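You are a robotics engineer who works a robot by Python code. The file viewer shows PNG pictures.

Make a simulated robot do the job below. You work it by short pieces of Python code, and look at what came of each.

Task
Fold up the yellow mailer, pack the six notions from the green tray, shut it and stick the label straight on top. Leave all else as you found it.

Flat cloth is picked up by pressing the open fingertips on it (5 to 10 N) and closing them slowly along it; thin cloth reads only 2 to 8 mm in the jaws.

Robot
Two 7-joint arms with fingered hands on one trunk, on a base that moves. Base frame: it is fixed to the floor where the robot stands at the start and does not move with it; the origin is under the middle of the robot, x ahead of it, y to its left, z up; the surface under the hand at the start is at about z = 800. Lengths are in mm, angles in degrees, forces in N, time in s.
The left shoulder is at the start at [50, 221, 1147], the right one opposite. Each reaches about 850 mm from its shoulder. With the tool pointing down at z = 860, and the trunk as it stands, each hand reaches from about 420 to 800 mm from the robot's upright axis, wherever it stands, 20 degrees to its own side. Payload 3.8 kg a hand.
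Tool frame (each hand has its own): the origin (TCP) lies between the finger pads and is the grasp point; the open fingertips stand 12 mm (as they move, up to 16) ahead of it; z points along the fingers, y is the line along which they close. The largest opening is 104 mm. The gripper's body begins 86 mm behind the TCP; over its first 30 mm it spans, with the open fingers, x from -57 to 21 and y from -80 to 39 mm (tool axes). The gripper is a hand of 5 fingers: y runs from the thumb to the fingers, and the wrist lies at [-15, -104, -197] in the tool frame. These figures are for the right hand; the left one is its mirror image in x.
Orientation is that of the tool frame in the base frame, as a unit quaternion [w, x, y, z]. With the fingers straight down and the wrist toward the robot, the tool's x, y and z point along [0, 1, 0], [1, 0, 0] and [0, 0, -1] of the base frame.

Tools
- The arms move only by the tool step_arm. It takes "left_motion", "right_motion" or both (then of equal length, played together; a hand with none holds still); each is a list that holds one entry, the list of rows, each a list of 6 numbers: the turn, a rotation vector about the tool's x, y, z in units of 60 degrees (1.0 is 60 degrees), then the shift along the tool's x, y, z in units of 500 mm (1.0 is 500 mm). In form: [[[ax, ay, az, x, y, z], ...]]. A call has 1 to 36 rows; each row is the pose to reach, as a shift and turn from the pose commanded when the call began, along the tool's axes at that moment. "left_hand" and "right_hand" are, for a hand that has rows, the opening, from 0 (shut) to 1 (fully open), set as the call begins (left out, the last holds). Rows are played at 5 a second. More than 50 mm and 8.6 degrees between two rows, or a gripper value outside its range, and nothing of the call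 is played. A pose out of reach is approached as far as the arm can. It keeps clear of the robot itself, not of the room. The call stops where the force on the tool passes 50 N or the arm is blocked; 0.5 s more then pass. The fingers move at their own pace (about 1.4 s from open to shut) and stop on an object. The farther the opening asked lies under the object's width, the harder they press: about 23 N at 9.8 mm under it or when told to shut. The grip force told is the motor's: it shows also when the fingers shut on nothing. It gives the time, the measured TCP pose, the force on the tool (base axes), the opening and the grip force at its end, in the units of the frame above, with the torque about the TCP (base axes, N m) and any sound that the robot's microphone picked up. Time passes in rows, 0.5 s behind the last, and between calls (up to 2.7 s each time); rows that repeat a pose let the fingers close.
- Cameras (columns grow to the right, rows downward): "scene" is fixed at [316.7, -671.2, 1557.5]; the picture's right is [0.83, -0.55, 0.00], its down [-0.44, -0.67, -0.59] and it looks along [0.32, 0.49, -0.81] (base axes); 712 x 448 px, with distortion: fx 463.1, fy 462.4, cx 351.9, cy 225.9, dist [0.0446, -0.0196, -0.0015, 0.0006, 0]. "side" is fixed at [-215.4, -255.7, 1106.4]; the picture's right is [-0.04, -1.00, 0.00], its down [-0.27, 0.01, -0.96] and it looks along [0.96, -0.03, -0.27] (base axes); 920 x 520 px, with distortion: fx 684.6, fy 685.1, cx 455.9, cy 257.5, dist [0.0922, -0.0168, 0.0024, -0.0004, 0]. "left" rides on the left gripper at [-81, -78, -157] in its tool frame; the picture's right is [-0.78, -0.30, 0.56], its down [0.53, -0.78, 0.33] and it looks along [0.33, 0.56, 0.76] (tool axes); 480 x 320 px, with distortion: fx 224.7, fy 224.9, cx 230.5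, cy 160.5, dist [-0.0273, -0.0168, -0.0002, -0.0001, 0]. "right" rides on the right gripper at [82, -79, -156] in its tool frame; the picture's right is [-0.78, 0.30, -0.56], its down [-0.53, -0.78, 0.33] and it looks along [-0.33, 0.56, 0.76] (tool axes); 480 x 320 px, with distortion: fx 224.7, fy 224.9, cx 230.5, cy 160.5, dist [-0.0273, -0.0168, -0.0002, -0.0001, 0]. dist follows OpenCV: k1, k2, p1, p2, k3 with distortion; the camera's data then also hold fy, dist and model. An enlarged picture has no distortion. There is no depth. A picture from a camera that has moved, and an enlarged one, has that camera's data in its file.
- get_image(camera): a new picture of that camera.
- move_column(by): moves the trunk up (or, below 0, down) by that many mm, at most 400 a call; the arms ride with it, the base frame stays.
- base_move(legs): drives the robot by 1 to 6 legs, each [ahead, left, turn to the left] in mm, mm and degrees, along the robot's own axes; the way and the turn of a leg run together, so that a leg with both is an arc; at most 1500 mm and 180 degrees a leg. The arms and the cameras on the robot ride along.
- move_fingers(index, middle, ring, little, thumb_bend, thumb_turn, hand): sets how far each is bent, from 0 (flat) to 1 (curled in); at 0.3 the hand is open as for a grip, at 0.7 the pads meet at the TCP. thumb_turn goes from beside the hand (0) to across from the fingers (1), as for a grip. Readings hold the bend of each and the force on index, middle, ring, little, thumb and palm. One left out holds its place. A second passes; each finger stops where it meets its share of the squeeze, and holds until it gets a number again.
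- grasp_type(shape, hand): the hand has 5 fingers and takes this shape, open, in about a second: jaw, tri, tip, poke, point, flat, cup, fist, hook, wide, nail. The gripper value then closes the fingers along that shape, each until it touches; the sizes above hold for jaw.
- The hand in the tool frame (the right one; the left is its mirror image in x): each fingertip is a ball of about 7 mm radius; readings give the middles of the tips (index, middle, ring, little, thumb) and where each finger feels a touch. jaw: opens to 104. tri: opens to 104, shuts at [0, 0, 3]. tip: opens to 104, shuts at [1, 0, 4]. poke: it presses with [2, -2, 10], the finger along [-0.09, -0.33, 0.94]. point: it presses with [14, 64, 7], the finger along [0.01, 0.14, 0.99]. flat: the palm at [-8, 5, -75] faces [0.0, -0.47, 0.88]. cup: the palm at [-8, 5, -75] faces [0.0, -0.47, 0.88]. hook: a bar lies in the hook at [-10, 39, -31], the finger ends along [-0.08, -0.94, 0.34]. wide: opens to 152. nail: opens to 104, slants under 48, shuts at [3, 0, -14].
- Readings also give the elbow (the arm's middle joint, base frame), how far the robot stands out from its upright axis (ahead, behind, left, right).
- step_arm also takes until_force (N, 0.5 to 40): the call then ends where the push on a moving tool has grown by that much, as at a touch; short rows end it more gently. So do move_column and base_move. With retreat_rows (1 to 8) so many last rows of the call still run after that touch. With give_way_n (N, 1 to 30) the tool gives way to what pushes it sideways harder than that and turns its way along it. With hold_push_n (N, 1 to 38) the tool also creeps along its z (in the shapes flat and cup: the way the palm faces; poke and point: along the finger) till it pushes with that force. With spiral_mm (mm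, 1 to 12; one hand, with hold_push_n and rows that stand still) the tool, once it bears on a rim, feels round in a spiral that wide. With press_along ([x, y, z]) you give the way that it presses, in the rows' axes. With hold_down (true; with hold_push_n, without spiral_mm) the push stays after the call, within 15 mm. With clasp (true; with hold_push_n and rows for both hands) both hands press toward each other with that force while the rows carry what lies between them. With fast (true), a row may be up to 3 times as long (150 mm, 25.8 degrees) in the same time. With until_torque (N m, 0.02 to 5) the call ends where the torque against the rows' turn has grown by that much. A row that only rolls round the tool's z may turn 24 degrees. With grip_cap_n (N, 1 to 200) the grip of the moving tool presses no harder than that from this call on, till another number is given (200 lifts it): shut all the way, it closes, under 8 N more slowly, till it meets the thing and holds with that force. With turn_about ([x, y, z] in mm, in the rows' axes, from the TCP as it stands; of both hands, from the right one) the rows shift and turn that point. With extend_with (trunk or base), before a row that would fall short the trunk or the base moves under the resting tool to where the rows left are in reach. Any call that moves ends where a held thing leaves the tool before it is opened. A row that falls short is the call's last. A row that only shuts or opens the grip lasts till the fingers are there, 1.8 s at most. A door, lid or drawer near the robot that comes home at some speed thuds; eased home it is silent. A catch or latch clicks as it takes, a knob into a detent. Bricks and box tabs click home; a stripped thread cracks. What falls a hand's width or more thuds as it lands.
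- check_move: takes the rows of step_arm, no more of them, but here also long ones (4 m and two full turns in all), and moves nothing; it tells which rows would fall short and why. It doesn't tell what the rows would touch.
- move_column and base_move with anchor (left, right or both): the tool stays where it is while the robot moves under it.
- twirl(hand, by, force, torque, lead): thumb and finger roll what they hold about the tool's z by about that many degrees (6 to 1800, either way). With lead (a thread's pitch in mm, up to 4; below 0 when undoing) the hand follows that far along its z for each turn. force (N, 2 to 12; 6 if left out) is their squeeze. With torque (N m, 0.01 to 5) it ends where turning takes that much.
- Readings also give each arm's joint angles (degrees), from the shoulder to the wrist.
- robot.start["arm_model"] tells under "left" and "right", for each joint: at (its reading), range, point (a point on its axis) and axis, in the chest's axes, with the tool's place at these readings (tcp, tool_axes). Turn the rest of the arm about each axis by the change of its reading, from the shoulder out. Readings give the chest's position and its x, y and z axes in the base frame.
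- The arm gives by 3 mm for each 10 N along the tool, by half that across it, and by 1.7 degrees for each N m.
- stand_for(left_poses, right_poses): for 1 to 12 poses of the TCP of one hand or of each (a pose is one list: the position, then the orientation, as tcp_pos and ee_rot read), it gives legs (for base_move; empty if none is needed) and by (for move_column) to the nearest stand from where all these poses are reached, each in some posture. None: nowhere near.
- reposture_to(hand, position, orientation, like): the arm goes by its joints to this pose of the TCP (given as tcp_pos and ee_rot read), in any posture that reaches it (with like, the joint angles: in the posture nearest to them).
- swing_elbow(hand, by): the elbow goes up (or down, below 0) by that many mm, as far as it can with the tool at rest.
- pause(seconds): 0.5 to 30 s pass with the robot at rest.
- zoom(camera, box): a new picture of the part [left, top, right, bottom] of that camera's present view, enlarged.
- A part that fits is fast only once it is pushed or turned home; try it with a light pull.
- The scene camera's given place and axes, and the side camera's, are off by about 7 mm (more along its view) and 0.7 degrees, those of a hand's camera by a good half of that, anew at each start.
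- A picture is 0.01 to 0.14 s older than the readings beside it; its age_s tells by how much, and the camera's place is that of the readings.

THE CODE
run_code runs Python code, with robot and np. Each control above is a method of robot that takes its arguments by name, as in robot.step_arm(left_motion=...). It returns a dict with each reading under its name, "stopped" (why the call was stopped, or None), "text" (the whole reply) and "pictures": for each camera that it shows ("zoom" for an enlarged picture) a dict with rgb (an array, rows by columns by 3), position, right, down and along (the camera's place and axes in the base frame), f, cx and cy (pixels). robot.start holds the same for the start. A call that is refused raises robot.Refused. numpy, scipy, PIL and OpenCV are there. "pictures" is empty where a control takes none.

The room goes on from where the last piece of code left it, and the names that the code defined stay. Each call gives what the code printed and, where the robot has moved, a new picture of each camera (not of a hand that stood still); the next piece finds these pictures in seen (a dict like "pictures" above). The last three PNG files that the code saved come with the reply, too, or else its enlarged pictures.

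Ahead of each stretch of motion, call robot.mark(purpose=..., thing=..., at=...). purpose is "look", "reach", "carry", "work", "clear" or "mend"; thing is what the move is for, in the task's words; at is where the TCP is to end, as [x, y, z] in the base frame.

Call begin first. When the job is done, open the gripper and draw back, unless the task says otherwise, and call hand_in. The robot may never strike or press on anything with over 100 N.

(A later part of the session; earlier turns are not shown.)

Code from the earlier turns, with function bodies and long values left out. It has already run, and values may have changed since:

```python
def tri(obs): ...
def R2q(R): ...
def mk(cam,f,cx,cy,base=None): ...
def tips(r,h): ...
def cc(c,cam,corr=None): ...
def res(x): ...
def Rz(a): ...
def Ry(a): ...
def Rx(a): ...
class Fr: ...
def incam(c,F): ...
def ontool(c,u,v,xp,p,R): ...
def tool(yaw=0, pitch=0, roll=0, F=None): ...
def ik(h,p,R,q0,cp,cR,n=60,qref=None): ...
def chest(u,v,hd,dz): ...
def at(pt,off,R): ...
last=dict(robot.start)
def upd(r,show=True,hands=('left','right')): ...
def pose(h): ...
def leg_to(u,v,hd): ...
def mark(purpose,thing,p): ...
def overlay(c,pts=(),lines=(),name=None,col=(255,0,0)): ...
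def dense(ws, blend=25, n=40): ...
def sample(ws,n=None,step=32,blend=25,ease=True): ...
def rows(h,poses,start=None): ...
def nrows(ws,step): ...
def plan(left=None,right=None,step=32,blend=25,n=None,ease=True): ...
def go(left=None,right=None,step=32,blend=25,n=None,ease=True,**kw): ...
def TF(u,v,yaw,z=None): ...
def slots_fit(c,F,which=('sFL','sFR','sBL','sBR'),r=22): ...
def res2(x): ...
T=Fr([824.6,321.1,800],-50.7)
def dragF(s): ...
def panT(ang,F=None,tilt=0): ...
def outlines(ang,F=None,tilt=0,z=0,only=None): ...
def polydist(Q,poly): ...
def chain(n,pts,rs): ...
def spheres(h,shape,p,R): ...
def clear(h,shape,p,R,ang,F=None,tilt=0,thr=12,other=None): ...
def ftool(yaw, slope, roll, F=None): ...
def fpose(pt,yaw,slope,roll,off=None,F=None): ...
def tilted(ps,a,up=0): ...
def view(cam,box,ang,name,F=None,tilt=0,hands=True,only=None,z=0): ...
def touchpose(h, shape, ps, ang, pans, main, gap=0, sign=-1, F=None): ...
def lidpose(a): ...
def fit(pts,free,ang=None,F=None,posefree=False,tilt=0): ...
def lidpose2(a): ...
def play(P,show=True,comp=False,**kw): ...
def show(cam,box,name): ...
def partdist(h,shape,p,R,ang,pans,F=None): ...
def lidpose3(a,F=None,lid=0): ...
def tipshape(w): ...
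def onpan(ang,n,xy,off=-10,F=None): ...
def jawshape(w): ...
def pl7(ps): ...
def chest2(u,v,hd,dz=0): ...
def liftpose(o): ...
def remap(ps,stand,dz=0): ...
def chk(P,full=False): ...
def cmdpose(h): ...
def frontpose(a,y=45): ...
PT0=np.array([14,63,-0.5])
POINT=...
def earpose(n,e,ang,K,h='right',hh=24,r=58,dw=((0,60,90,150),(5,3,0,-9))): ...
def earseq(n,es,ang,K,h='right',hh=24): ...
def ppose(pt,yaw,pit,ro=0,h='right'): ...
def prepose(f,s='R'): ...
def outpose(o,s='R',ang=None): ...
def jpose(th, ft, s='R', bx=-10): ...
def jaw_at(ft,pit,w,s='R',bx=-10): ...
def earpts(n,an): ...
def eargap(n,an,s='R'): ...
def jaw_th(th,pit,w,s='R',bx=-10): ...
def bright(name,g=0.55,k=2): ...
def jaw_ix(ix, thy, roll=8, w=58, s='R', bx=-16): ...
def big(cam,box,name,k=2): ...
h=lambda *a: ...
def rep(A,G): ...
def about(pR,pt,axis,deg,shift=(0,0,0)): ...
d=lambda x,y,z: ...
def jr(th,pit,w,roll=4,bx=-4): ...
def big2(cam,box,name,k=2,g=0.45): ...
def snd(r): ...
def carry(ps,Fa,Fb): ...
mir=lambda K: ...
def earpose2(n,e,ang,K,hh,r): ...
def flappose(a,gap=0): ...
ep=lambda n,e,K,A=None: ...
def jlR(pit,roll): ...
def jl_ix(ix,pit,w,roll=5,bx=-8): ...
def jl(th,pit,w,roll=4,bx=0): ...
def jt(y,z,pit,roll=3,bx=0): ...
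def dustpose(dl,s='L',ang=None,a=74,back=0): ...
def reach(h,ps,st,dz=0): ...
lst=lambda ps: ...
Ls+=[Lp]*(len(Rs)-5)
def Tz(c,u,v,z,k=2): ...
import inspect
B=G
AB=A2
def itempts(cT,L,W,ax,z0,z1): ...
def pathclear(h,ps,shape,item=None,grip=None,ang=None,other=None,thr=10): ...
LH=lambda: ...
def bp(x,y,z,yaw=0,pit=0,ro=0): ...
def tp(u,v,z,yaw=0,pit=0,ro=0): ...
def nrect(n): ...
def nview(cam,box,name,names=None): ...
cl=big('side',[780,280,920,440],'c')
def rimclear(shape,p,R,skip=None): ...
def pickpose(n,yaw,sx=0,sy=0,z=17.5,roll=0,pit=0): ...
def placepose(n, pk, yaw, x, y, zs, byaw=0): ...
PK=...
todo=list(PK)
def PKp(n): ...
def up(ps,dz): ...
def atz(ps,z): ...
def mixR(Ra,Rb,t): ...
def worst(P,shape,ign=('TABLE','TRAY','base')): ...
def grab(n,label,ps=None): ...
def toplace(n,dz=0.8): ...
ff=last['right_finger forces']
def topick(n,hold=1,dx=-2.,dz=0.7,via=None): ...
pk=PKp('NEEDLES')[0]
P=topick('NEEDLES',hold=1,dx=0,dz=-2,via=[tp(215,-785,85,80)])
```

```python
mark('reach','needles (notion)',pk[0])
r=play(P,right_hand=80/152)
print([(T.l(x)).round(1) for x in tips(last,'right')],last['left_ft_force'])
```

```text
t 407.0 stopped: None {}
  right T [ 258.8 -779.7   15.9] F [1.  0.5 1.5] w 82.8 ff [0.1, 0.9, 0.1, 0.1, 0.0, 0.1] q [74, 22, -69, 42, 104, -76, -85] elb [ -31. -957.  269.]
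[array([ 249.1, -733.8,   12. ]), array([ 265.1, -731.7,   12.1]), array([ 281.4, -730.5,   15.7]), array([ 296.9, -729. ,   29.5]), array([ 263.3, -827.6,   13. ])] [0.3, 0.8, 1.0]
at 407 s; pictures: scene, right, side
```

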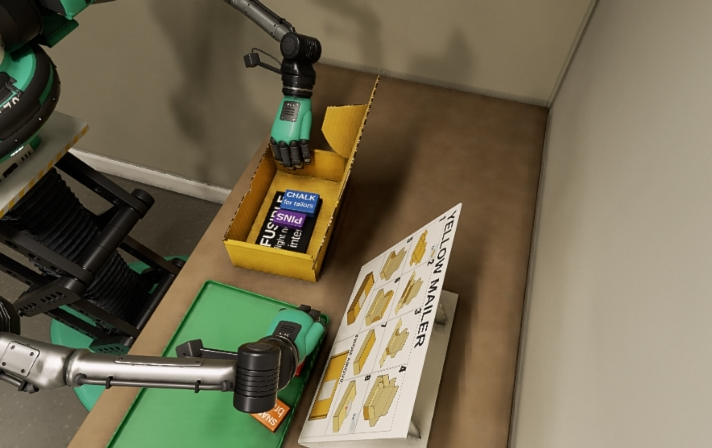

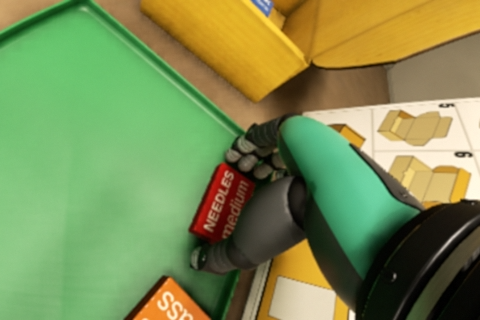

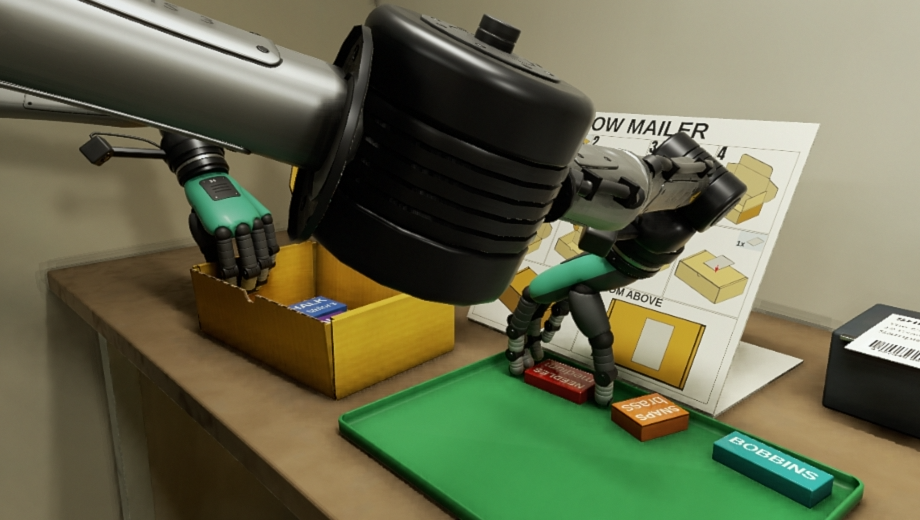

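```python
def grab(n,label,ps=None,k=4):
    w=PK[n][6];ps=ps or PKp(n)[0];mark('reach',label,ps[0])
    play({'right':[ps]*k},right_hand=max(0,w-25)/152,grip_cap_n=12)
    ff=last['right_finger forces'];print(last.get('right_touch'))
    return ff[4]>5 and sum(ff[:3])>5
def toplace(n,dz=0.3,via=None):
    pk,pl=PKp(n);p,R=pose('right');pl=up(pl,dz);b=B.l(pl[0])
    W=[atz((p,R),58)]+(via or [])+[(B.w([-22,-185,122]),mixR(R,pl[1],.8)),(B.w([-8,min(b[1],0)-35,122]),pl[1]),atz(pl,98),pl]
    return plan(right=W,step=42,blend=35)
PK['NEEDLES']=(95,6,0,17.0,0,82,63.5,(0,-51,11))
if grab('NEEDLES','needles (notion)'):
    P=toplace('NEEDLES',via=[tp(215,-785,88,80)])
    if worst(P,jawshape(64))>4:
        mark('carry','needles (notion)',P['right'][-1][0]);r=play(P)
        print(B.l(pose('right')[0]).round(1),last.get('right_touch'),last['left_ft_force'])
```

```text
t 408.2 stopped: None {}
  right T [ 258.7 -781.4   16.3] F [-0.9 -0.5  0.7] w 58.8 ff [5.4, 2.9, 1.5, 0.0, 10.0, 0.1] q [74, 23, -69, 44, 104, -76, -83] elb [ -34. -958.  269.]
[[6.2, 32.6, 4.0], [-10.8, 31.8, 3.4], [-27.8, 31.1, -0.3], None, [0.1, -32.8, 2.9]]
{}
t 412.3 stopped: None {}
  right T [ 161.3 -563.6   28.7] F [-0.  -0.2  0.6] w 57.8 ff [5.9, 3.7, 1.5, 0.0, 11.0, 0.0] q [72, 13, -88, 92, 30, -79, 79] elb [ -29. -907.  252.]
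[ -0.  -45.7  25.7] [[6.5, 32.4, 4.2], [-11.3, 31.0, 3.8], [-27.5, 30.4, 0.0], None, [0.1, -33.0, 3.3]] [0.9, 0.5, 0.0]
at 412 s; pictures: scene, right, side
```

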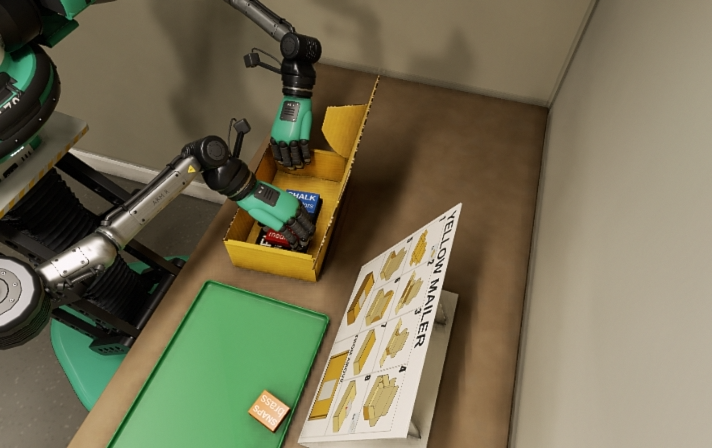

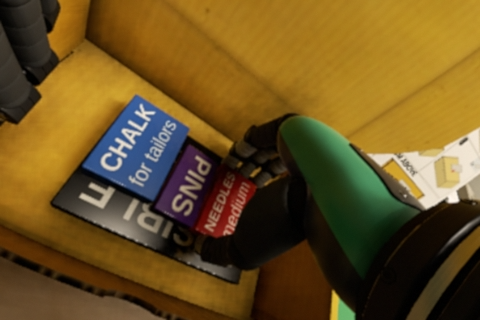

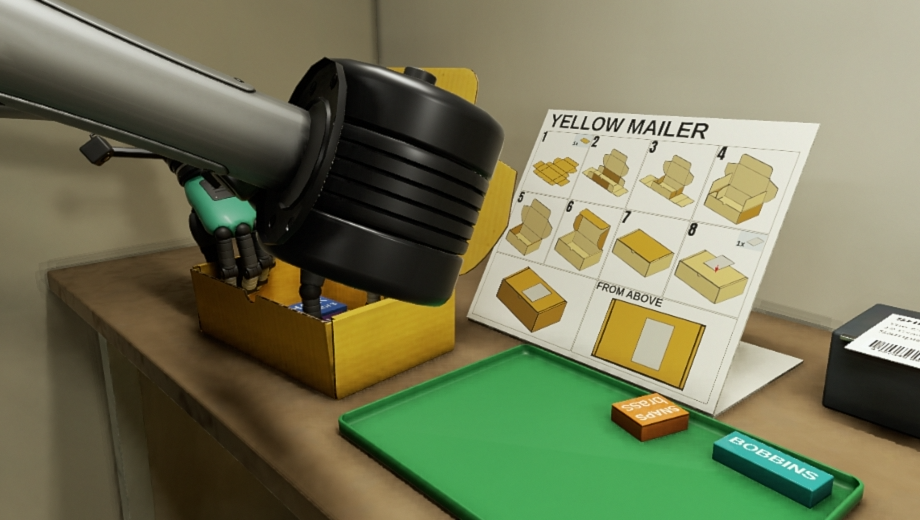

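```python
todo.remove('NEEDLES')
PK['SNAPS']=(74,9,-8,18.9,-12,76,39,(0,-50,23))
pk=PKp('SNAPS')[0];print(rimclear(jawshape(78),*pk,skip=todo))
P=topick('SNAPS',hold=1,dx=0,dz=-3,via=[tp(215,-840,85,62,0,-8)])
if worst(P,jawshape(78))>4 and 'every row' in chk(P)['text']:
    mark('reach','snaps (notion)',pk[0])
    r=play(P,right_hand=76/152)
    print([(T.l(x)).round(1) for x in tips(last,'right')],last['left_ft_force'])
```

```text
{'back': (3.3, 'ring'), 'SNAPS': (10.5, 'index'), 'BOBBINS': (10.1, 'thumb')}
{}
every row is in reach
t 416.0 stopped: None {}
  right T [ 251.6 -882.7   20.3] F [-0.2  0.  -0.4] w 78.1 ff [0.0, 0.1, 0.0, 0.1, 0.1, 0.0] q [71, 51, -77, 76, 103, -49, -66] elb [ -109. -1081.   287.]
[array([ 259.6, -838.5,   15.2]), array([ 275.5, -842.7,   18.3]), array([ 291. , -846.4,   25.3]), array([ 300.9, -851. ,   41.3]), array([ 239.2, -927.4,   17.5])] [0.0, 0.6, 1.4]
at 416 s; pictures: scene, right, side
```

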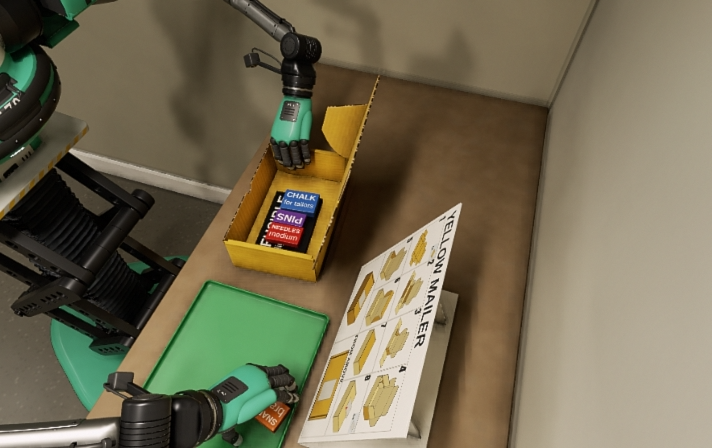

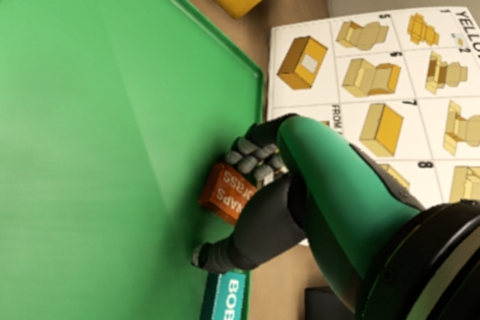

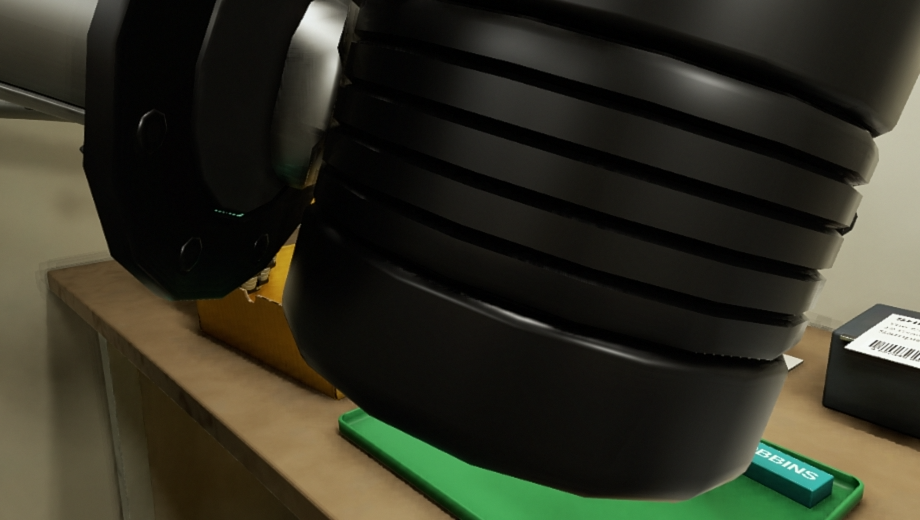

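```python
PK['SNAPS']=(74,8,0,18.2,-12,76,39,(0,-48,23))
if grab('SNAPS','snaps (notion)',k=6):
    P=toplace('SNAPS',dz=-0.8,via=[tp(215,-840,88,62,0,-12)])
    if worst(P,jawshape(40))>4:
        mark('carry','snaps (notion)',P['right'][-1][0]);r=play(P)
        print(B.l(pose('right')[0]).round(1),B.l(P['right'][-1][0]).round(1),last.get('right_touch'),last['left_ft_force'])
```

```text
t 417.7 stopped: None {}
  right T [ 256.9 -871.1   19.3] F [0.4 0.7 1.6] w 31.1 ff [8.6, 4.3, 1.3, 0.1, 12.4, 0.0] q [71, 50, -77, 75, 103, -49, -66] elb [ -100. -1074.   283.]
[[6.9, 19.0, 6.3], [-11.0, 16.8, 3.3], [-25.5, 16.1, 4.3], None, [1.5, -23.0, 3.2]]
{'HAND': (20.2, 'cam', 'palm', 15)}
t 421.2 stopped: None {}
  right T [ 159.8 -556.2   41.5] F [-0.3 -1.4 12.1] w 30.2 ff [10.8, 4.6, 1.8, 0.1, 14.2, 0.1] q [77, 3, -91, 85, 31, -89, 75] elb [ -18. -859.  267.]
[ -0.9 -38.2  38.5] [  0.  -40.   35.4] [[7.0, 18.0, 6.6], [-11.3, 17.5, 3.9], [-25.9, 15.7, 4.2], None, [0.4, -22.7, 2.6]] [1.2, -0.9, 0.5]
at 421 s; pictures: scene, right, side
```

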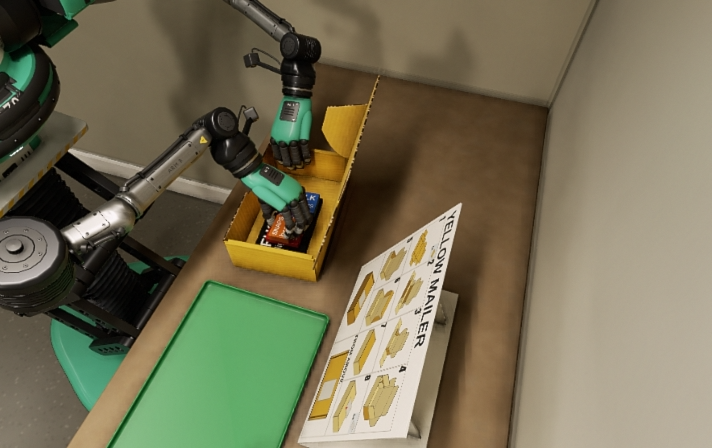

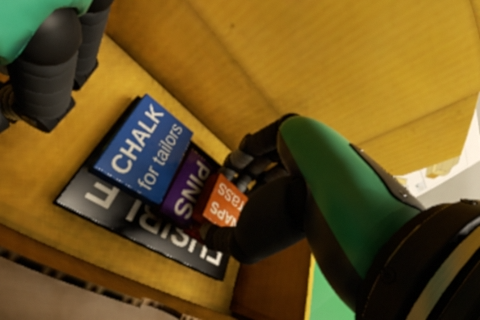

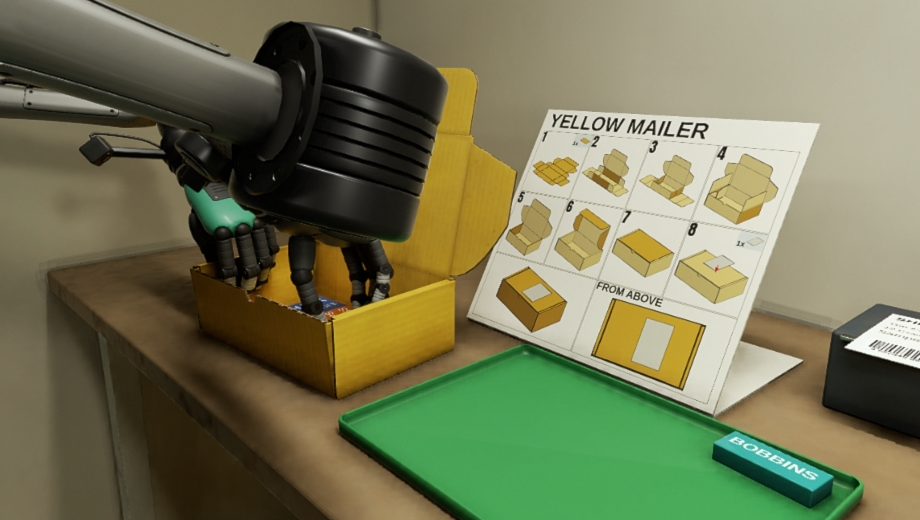

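```python
todo.remove('SNAPS')
PK['BOBBINS']=(-5,5,-21,17.9,0,52,31,(0,18,26))
pk=PKp('BOBBINS')[0];Ry_=pk[1][:,1]
pre=(pk[0]+Ry_*15+[0,0,15],pk[1]);pre2=(pk[0]+Ry_*16+[0,0,50],pk[1])
p,R=pose('right');p1=p+[0,0,0.3]
W=[(p1,R),atz((p1,R),100),(B.w([-12,-80,118]),mixR(R,pk[1],.2)),(B.w([-22,-165,118]),mixR(R,pk[1],.5)),pre2,pre]
S=sample(W,step=44,blend=30)
P={'right':[(p1,R)]+S+[(pre[0]+(pk[0]-pre[0])*t,pk[1]) for t in(.3,.65,1)]}
for ps in P['right'][-7:]: print(T.l(ps[0]).round(1),rimclear(jawshape(54),*ps,skip=todo))
worst(P,jawshape(54));chk(P);print(len(P['right']))
```

```text
[ 254.6 -947.    72. ] {}
[ 262.7 -967.8   58.1] {}
[ 262.6 -969.    39.5] {}
[ 262.5 -969.    32.9] {'back': (7.4, 'middle'), 'BOBBINS': (8.4, 'middle')}
[ 258.  -968.6   28.4] {'back': (3.5, 'middle'), 'BOBBINS': (2.2, 'middle')}
[ 252.7 -968.1   23.1] {'back': (1.8, 'index'), 'BOBBINS': (-4.7, 'middle')}
[ 247.5 -967.7   17.9] {'back': (1.6, 'middle'), 'BOBBINS': (-7.5, 'index')}
{'HAND': (23.0, 'cam', 'palm', 0)}
every row is in reach
20
at 421 s; pictures: scene, side
```

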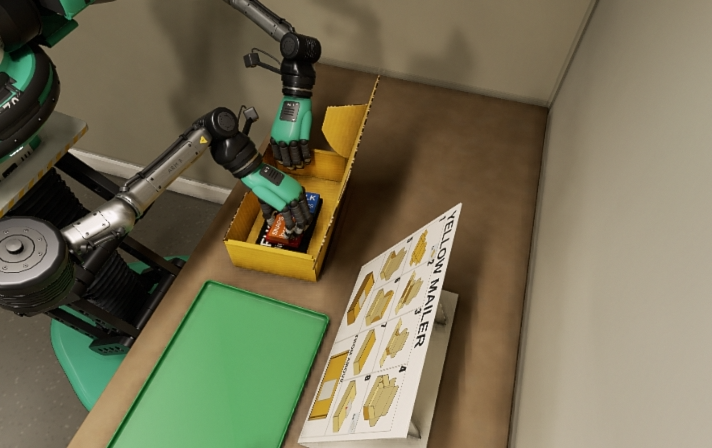

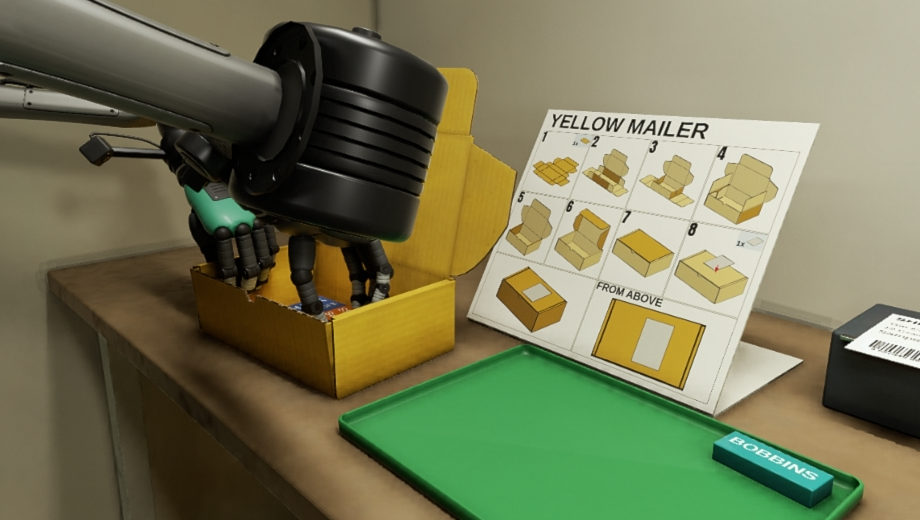

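```python
mark('reach','bobbins (notion)',pk[0])
r=play({'right':P['right'][:-3]},right_hand=52/152)
print([(T.l(x)).round(1) for x in tips(last,'right')],last['left_ft_force'])
```

```text
t 427.1 stopped: None {}
  right T [ 263.8 -971.2   26.8] F [ 0.9 -0.3 -0.3] w 52.5 ff [0.0, 0.1, 0.0, 0.1, 0.0, 0.0] q [70, 59, -78, 88, 51, -50, 45] elb [ -139. -1107.   295.]
[array([ 296.2, -968.2,   22.5]), array([ 296. , -985.1,   23.8]), array([  293.7, -1001.5,    26.6]), array([  296.1, -1017.1,    39.6]), array([ 229.8, -968.2,   23.5])] [0.1, 0.5, 1.4]
at 427 s; pictures: scene, right, side
```

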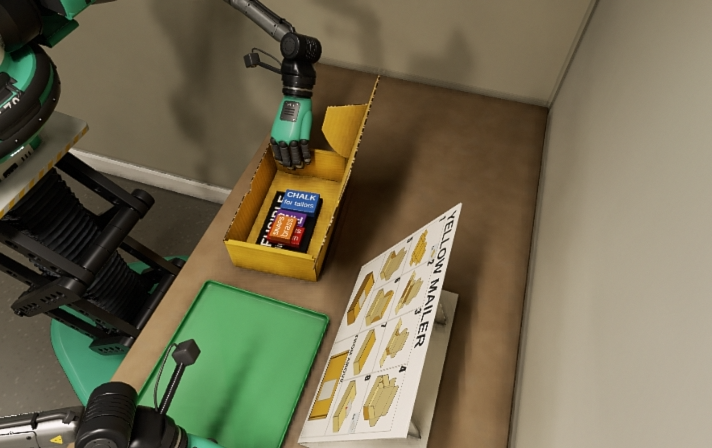

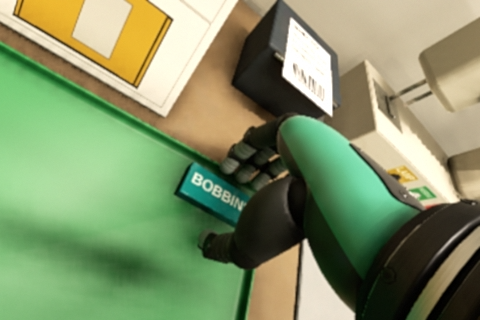

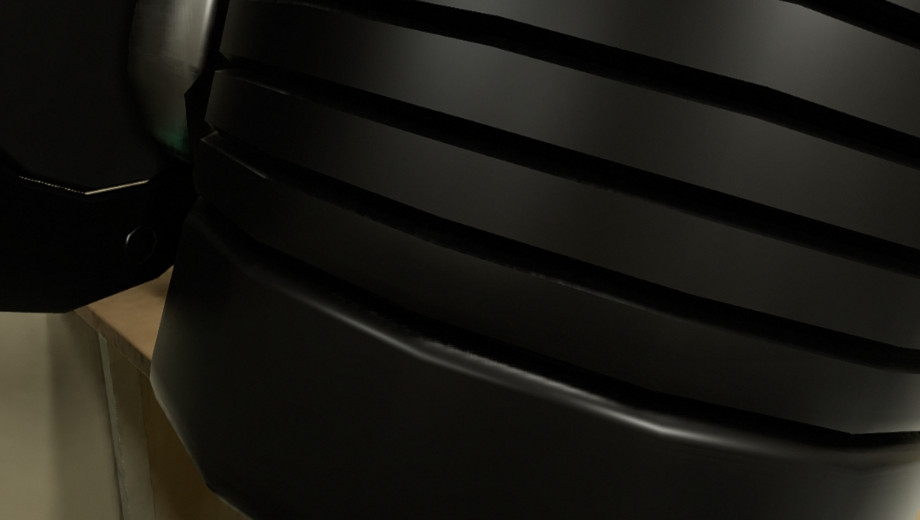

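```python
cr1=big('right',[220,0,380,130],'a')
cb=big('scene',[220,150,360,280],'b')
```

```text
at 427 s; pictures: a.png, b.png
```

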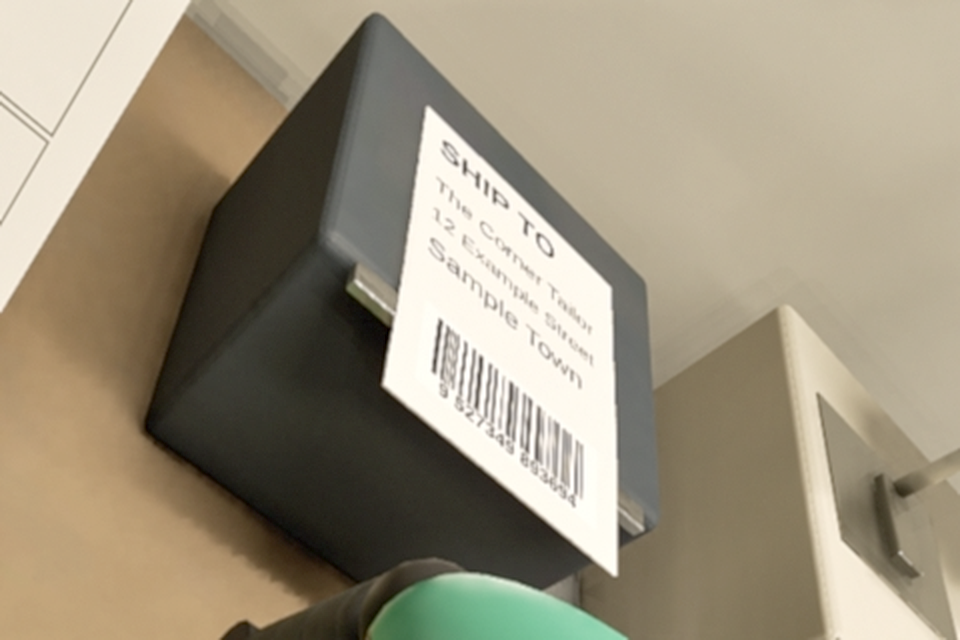

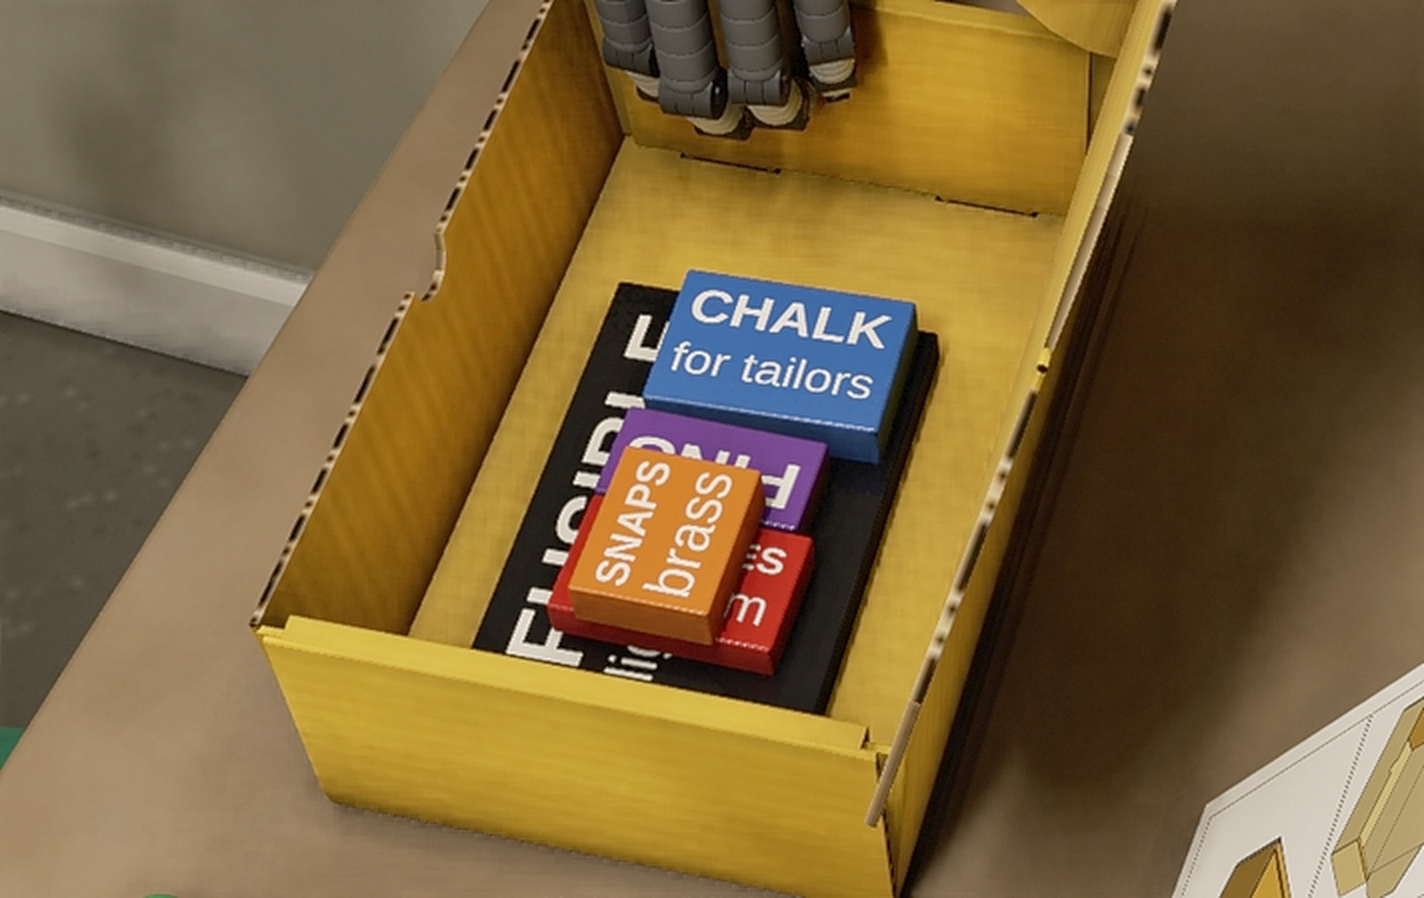

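```python
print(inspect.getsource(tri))
for a,b in(((383,386),(1293,436)),((427,106),(1591,217))):
    x=tri([(cr1,h(*a)),(cl,h(*b))]) if len(inspect.signature(tri).parameters)==1 else None
    print(x)
```

```text
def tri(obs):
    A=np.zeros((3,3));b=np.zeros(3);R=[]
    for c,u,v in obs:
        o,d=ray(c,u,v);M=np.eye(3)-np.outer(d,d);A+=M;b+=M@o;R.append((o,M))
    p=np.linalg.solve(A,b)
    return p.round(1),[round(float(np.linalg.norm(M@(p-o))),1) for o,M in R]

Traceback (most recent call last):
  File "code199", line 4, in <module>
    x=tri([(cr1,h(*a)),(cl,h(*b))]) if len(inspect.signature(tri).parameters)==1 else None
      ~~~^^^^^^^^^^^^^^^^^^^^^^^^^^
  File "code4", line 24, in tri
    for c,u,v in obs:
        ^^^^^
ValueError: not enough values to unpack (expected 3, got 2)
at 427 s; pictures: none, as the robot has not moved
```

```python
for a,b in(((383,386),(1293,436)),((427,106),(1591,217)),((347,288),(1266,374))):
    x,e=tri([(cr1,*h(*a)),(cl,*h(*b))]);print(T.l(x).round(1),e)
for z in(76,80,84,88):
    Q=np.array([Tz(cr1,*a,z) for a in((383,386),(617,576),(611,286),(427,106))]);print(z,Q.round(1).tolist(),np.linalg.norm(Q-np.roll(Q,1,0),axis=1).round(1))
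```

```text
[ 386.2 -973.5   74. ] [1.1, 1.1]
[ 501.6 -971.5   75. ] [0.8, 0.8]
[ 410.7 -961.2   71.9] [1.2, 1.2]
76 [[380.6, -971.0], [383.9, -1047.2], [500.9, -1046.9], [496.6, -970.2]] [116.   76.3 117.   76.8]
80 [[373.6, -967.9], [376.8, -1041.3], [489.4, -1041.0], [485.3, -967.1]] [111.7  73.5 112.6  74. ]
84 [[366.6, -964.7], [369.7, -1035.3], [478.0, -1035.0], [474.0, -964.0]] [107.4  70.7 108.3  71.1]
88 [[359.6, -961.6], [362.6, -1029.4], [466.5, -1029.1], [462.7, -960.9]] [103.1  67.9 103.9  68.3]
at 427 s; pictures: none, as the robot has not moved
```

```python
p,R=pose('right')
mark('reach','bobbins (notion)',pk[0])
W=[(pk[0]+Ry_*9+[0,0,8.5],pk[1]),(pk[0]+Ry_*4+[0,0,4],pk[1]),pk]
r=play({'right':W})
print([(T.l(x)).round(1) for x in tips(last,'right')],last.get('right_touch'))
if np.linalg.norm(last['right_ft_force'])<6:
    ps=(pk[0]+Ry_*6,pk[1])
    ok=grab('BOBBINS','bobbins (notion)',ps=ps,k=5);print(ok)
```

```text
t 428.3 stopped: None {}
  right T [ 247.4 -968.5   19. ] F [0.3 0.2 0.2] w 52.5 ff [0.1, 0.1, 0.0, 0.0, 0.0, 0.1] q [68, 61, -78, 92, 48, -50, 49] elb [ -146. -1111.   293.]
[array([ 279.8, -965.5,   14.8]), array([ 279.7, -982.4,   16.1]), array([ 277.3, -998.8,   18.8]), array([  279.7, -1014.4,    31.8]), array([ 213.4, -965.5,   15.6])] [[7.0, 18.0, 6.6], [-11.3, 17.5, 3.9], [-25.9, 15.7, 4.2], None, [0.4, -22.7, 2.6]]
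t 429.8 stopped: None {}
  right T [ 253.4 -965.7   16.2] F [-0.1 -0.7 -0.6] w 24.8 ff [6.5, 2.5, 2.1, 0.0, 11.1, 0.0] q [68, 60, -78, 91, 48, -49, 48] elb [ -141. -1111.   291.]
[[6.3, 14.2, 4.2], [-10.6, 12.9, 3.8], [-26.7, 13.0, -0.3], None, [1.0, -15.3, 3.0]]
True
at 430 s; pictures: scene, right, side
```

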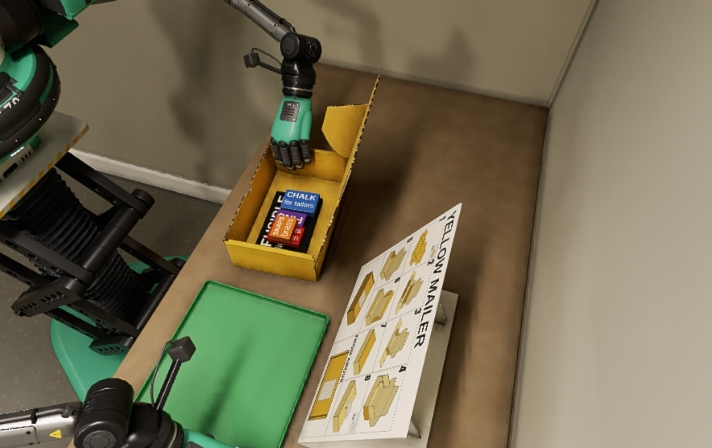

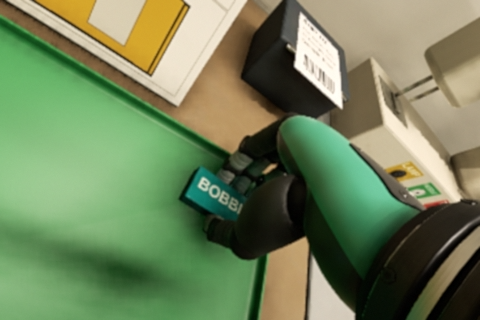

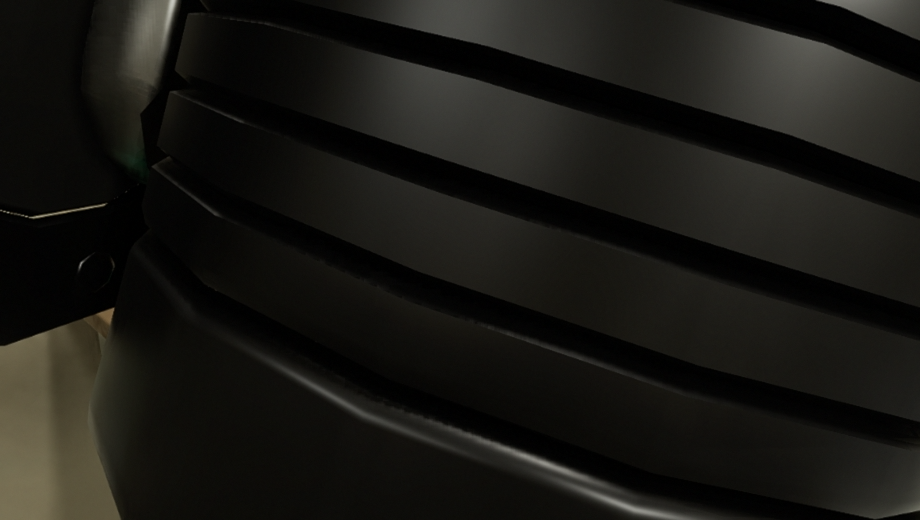

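```python
p,R=pose('right');pl=bp(2,30.5,37.6)
W=[atz((p+T.R@[-4,0,0],R),55),(B.w([-22,-185,122]),pl[1]),(B.w([-8,-35,122]),pl[1]),atz(pl,98),pl]
P=plan(right=W,step=44,blend=35)
if worst(P,jawshape(31))>4:
    mark('carry','bobbins (notion)',pl[0]);r=play(P)
    print(B.l(pose('right')[0]).round(1),last.get('right_touch'),last['left_ft_force'])
```

```text
{'HAND': (20.0, 'cam', 'flange', 17)}
t 433.8 stopped: None {}
  right T [ 156.2 -487.5   43.5] F [-0.3  0.5  1.5] w 24.5 ff [6.5, 2.5, 2.0, 0.0, 11.6, 0.1] q [74, -2, -88, 80, 31, -81, 80] elb [ -23. -832.  260.]
[ 1.3 30.6 40.5] [[6.1, 14.4, 3.4], [-10.6, 12.6, 3.8], [-27.1, 13.8, -0.3], None, [-0.1, -15.2, 3.6]] [-0.1, -0.3, 0.1]
at 434 s; pictures: scene, right, side
```

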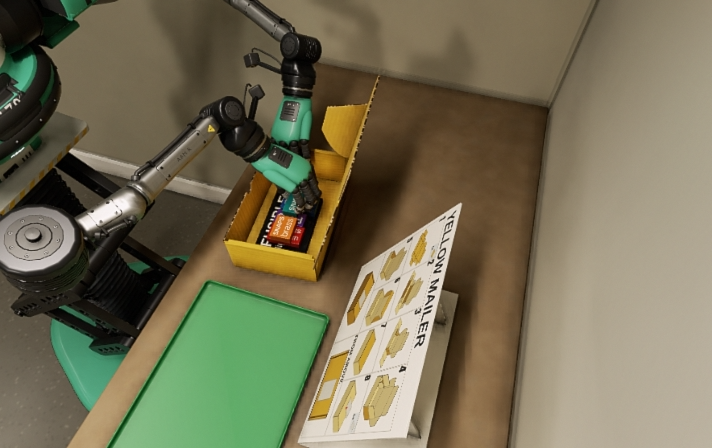

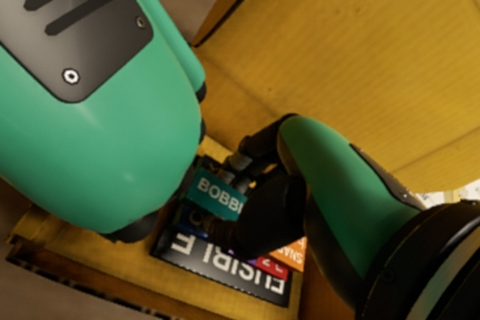

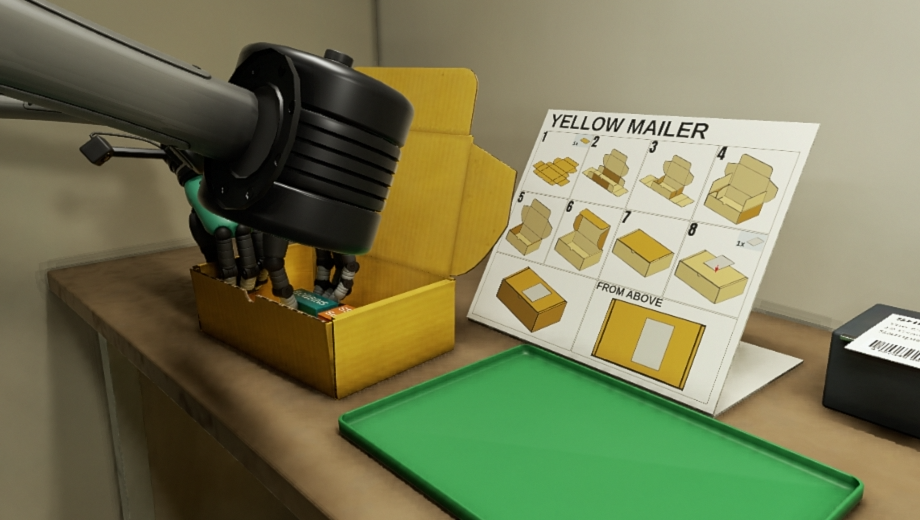

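```python
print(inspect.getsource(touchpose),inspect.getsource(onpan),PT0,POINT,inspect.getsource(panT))
for dl in(-12,0,30,60,90,120,135,150,160):
    ps,A=dustpose(dl,'R')
    q,e,_=reach('right',ps,(-336,-653,0))
    print(dl,B.l(ps[0]).round(0),T.l(ps[0]).round(0),clear('right',POINT,*ps,A,other=LH()),q.round(0),round(e,1))
```

```text
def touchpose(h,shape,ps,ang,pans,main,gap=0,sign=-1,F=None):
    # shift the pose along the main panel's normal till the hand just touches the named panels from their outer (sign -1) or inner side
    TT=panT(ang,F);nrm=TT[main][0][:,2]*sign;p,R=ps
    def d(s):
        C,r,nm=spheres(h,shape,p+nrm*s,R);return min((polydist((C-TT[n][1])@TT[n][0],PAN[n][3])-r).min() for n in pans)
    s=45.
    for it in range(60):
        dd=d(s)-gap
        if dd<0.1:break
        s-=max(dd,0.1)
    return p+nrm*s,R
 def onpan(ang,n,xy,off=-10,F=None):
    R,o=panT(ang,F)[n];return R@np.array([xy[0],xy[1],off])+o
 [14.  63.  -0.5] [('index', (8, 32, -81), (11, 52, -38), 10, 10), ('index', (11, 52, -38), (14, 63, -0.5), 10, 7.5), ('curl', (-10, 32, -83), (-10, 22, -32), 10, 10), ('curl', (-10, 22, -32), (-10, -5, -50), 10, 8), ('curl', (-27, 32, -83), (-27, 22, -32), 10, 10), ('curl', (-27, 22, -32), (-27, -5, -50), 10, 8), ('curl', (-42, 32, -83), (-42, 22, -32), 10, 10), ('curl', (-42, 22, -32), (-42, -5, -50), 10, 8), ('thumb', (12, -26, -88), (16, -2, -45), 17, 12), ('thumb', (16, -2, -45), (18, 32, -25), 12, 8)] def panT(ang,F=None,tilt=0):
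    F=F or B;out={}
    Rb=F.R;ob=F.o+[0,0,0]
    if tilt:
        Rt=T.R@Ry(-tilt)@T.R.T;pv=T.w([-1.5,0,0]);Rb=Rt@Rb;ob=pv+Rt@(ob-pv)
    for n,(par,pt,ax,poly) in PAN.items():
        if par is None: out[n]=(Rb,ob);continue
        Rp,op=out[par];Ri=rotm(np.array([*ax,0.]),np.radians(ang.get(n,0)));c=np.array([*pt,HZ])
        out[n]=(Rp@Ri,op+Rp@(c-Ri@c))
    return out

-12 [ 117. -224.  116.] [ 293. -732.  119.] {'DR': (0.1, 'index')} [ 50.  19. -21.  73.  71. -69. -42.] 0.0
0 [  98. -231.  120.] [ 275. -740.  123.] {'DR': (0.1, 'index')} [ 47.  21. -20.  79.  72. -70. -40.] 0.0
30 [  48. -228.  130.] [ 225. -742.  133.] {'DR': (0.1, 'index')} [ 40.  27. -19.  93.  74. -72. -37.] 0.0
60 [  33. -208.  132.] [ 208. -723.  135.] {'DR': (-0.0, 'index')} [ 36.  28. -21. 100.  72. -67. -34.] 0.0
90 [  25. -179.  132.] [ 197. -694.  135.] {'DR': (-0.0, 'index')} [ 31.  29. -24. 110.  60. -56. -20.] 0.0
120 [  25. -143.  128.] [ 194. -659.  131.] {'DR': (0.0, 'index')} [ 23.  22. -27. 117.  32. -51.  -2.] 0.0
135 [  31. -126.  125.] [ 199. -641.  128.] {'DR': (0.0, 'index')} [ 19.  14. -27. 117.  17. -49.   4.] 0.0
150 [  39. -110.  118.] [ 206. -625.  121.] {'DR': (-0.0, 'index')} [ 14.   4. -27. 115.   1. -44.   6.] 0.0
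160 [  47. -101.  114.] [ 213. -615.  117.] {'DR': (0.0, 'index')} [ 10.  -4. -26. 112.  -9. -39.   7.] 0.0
at 434 s; pictures: none, as the robot has not moved
```

```python
p,R=pose('right');p1=p+[0,0,-1.5]
ps0,_=dustpose(-12,'R')
preD=(B.w([55,-272,128]),ps0[1])
W=[(p1,R),atz((p1,R),100),(B.w([-12,-40,120]),R),(B.w([-15,-165,125]),mixR(R,ps0[1],.45)),preD]
P1={'right':[(p1,R)]+sample(W,step=44,blend=35)}
worst(P1,jawshape(50));print(clear('right',POINT,*preD,AB,thr=30),clear('right',jawshape(50),*preD,AB,thr=30))
arc=[dustpose(dl,'R')[0] for dl in(-12,0,15,30,45,60,75,90,105,120,135,145,155,163)]
ent=[(ps0[0]+d(-8,-42,6),ps0[1]),(ps0[0]+d(6,-18,2),ps0[1])]
for ps in sample([preD]+ent+[arc[0]],step=15,blend=15): print(B.l(ps[0]).round(0),clear('right',POINT,*ps,AB,thr=30))
r=robot.check_move(right_motion=[rows('right',P1['right']+ent+arc)]);print(r['text'][:600])
print(last['left_gripper_width'],last['left_finger forces'],(T.R.T@pose('left')[1]).round(2))
```

```text
{'HAND': (21.8, 'cam', 'flange', 0)}
{'DR': (27.1, 'index')} {}
[  59. -272.  128.] {'DR': (25.0, 'index')}
[  70. -270.  126.] {'DR': (20.9, 'index')}
[  84. -269.  125.] {'DR': (20.6, 'index')}
[  98. -267.  123.] {'DR': (26.5, 'index')}
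[ 110. -262.  121.] {}
[ 117. -251.  119.] {}
[ 121. -239.  117.] {'DR': (24.1, 'thumb')}
[ 118. -228.  116.] {'DR': (14.4, 'thumb')}
[ 117. -224.  116.] {'DR': (11.3, 'thumb')}
every row is in reach
right fingertips at the last pose, as now bent (base frame): [[504.0, -237.0, 925.0], [496.0, -252.0, 925.0], [484.0, -265.0, 928.0], [468.0, -273.0, 935.0], [475.0, -227.0, 900.0]]
4.1 [6.7, 3.5, 2.4, 0.0, 12.0, 0.0] [[ 1.    0.04  0.05]
 [ 0.04 -1.    0.01]
 [ 0.05 -0.   -1.  ]]
at 434 s; pictures: scene, side
```

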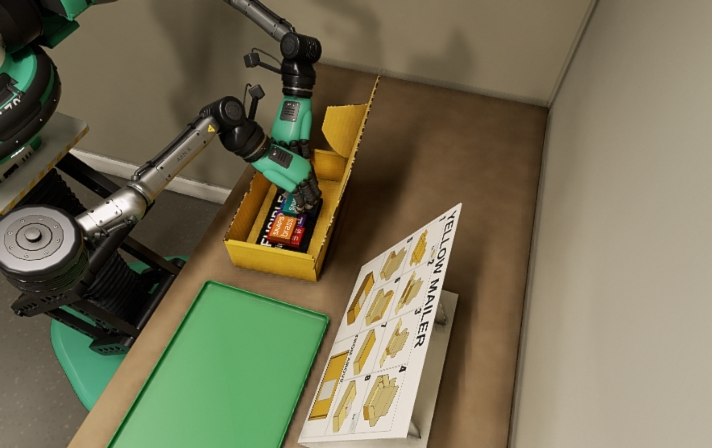

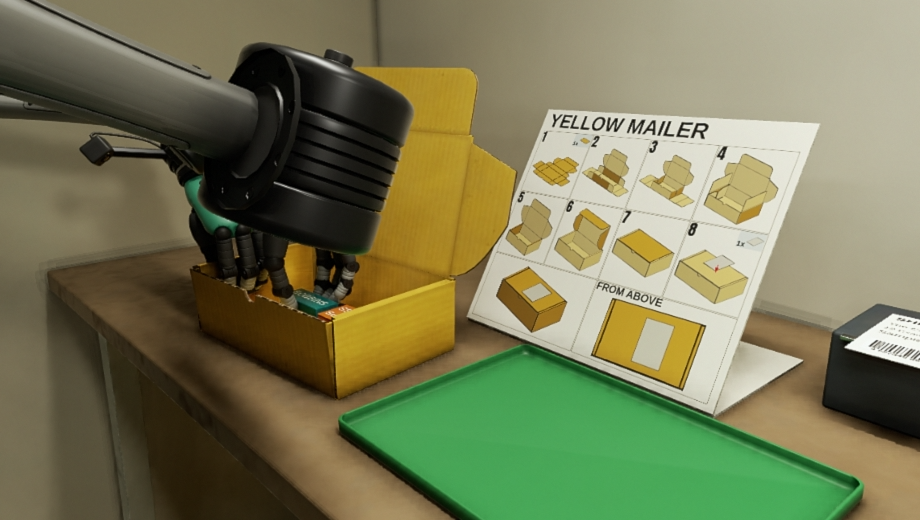

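```python
mark('reach','right dust flap of the mailer',ps0[0])
r=play(P1,right_hand=48/152)
upd(robot.grasp_type(shape='point',hand='right'),hands=['right'])
S=sample([pose('right')]+ent+[arc[0]],step=25,blend=15)
pl_,Rl_=pose('left')
Ls=[(pl_+[0,0,-5*(i+1)/len(S)],Rl_) for i in range(len(S))]
r=play({'left':Ls,'right':S},left_hand=0,grip_cap_n=26)
c=view('scene',[200,60,390,310],AB,'a')
```

```text
Traceback (most recent call last):
  File "code205", line 3, in <module>
    r=play(P1,right_hand=48/152)
  File "code37", line 10, in play
    return upd(robot.step_arm(**a,**kw),show,hands=list(P))
               ~~~~~~~~~~~~~~^^^^^^^^^^
Refused: row 7 steps farther than a row can; nothing moved
at 434 s; pictures: scene, side
```

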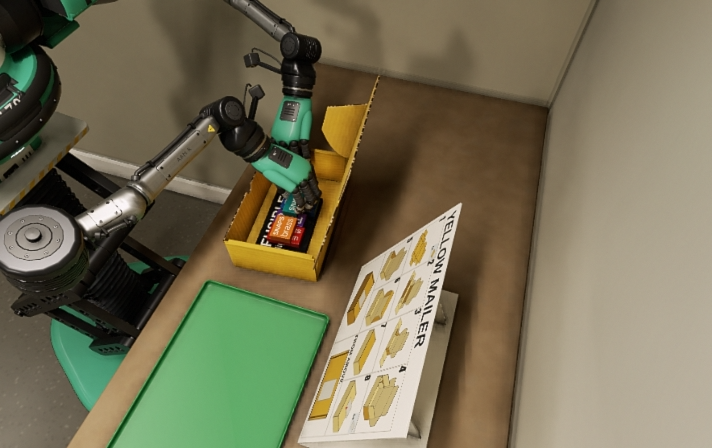

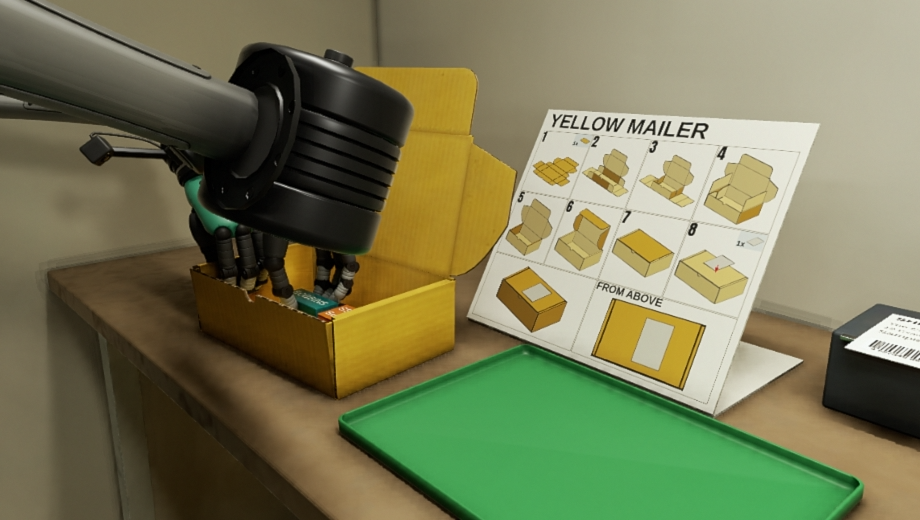

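```python
P1={'right':[(p1,R)]+sample(W,step=39,blend=35)}
mark('reach','right dust flap of the mailer',ps0[0])
r=play(P1,right_hand=48/152)
upd(robot.grasp_type(shape='point',hand='right'),hands=['right'])
S=sample([pose('right')]+ent+[arc[0]],step=25,blend=15)
pl_,Rl_=pose('left')
Ls=[(pl_+[0,0,-5*(i+1)/len(S)],Rl_) for i in range(len(S))]
r=play({'left':Ls,'right':S},left_hand=0,grip_cap_n=26)
c=view('scene',[200,60,390,310],AB,'a')
```

```text
t 437.1 stopped: None {}
  right T [ 237.7 -786.2  132.8] F [ 0.2 -0.3  0. ] w 47.9 ff [0.1, 0.1, 0.1, 0.1, 0.0, 0.0] q [71, 54, -70, 89, 114, -43, -41] elb [ -116. -1093.   295.]
t 438.7 stopped: None {}
  right T [ 237.6 -786.   132.8] F [-0.6 -0.6 -0.9] w 0.0 ff [0.0, 0.0, 0.0, 0.0, 0.0, 0.1] q [71, 54, -70, 89, 114, -43, -41] elb [ -116. -1093.   295.]
t 440.2 stopped: None {}
  left T [ 105.2 -399.5   40.2] F [0.6 3.  7.6] w 2.0 ff [12.4, 6.2, 2.9, 0.1, 23.6, 0.0] q [47, 68, -52, 102, 105, -65, -70] elb [-193. -164.  281.]
  right T [ 290.  -732.4  118.9] F [-0.4 -0.3  0.3] w 0.0 ff [0.1, 0.1, 0.1, 0.0, 0.1, 0.1] q [73, 38, -69, 72, 111, -44, -43] elb [  -66. -1033.   280.]
at 440 s; pictures: scene, right, side, a.png
```

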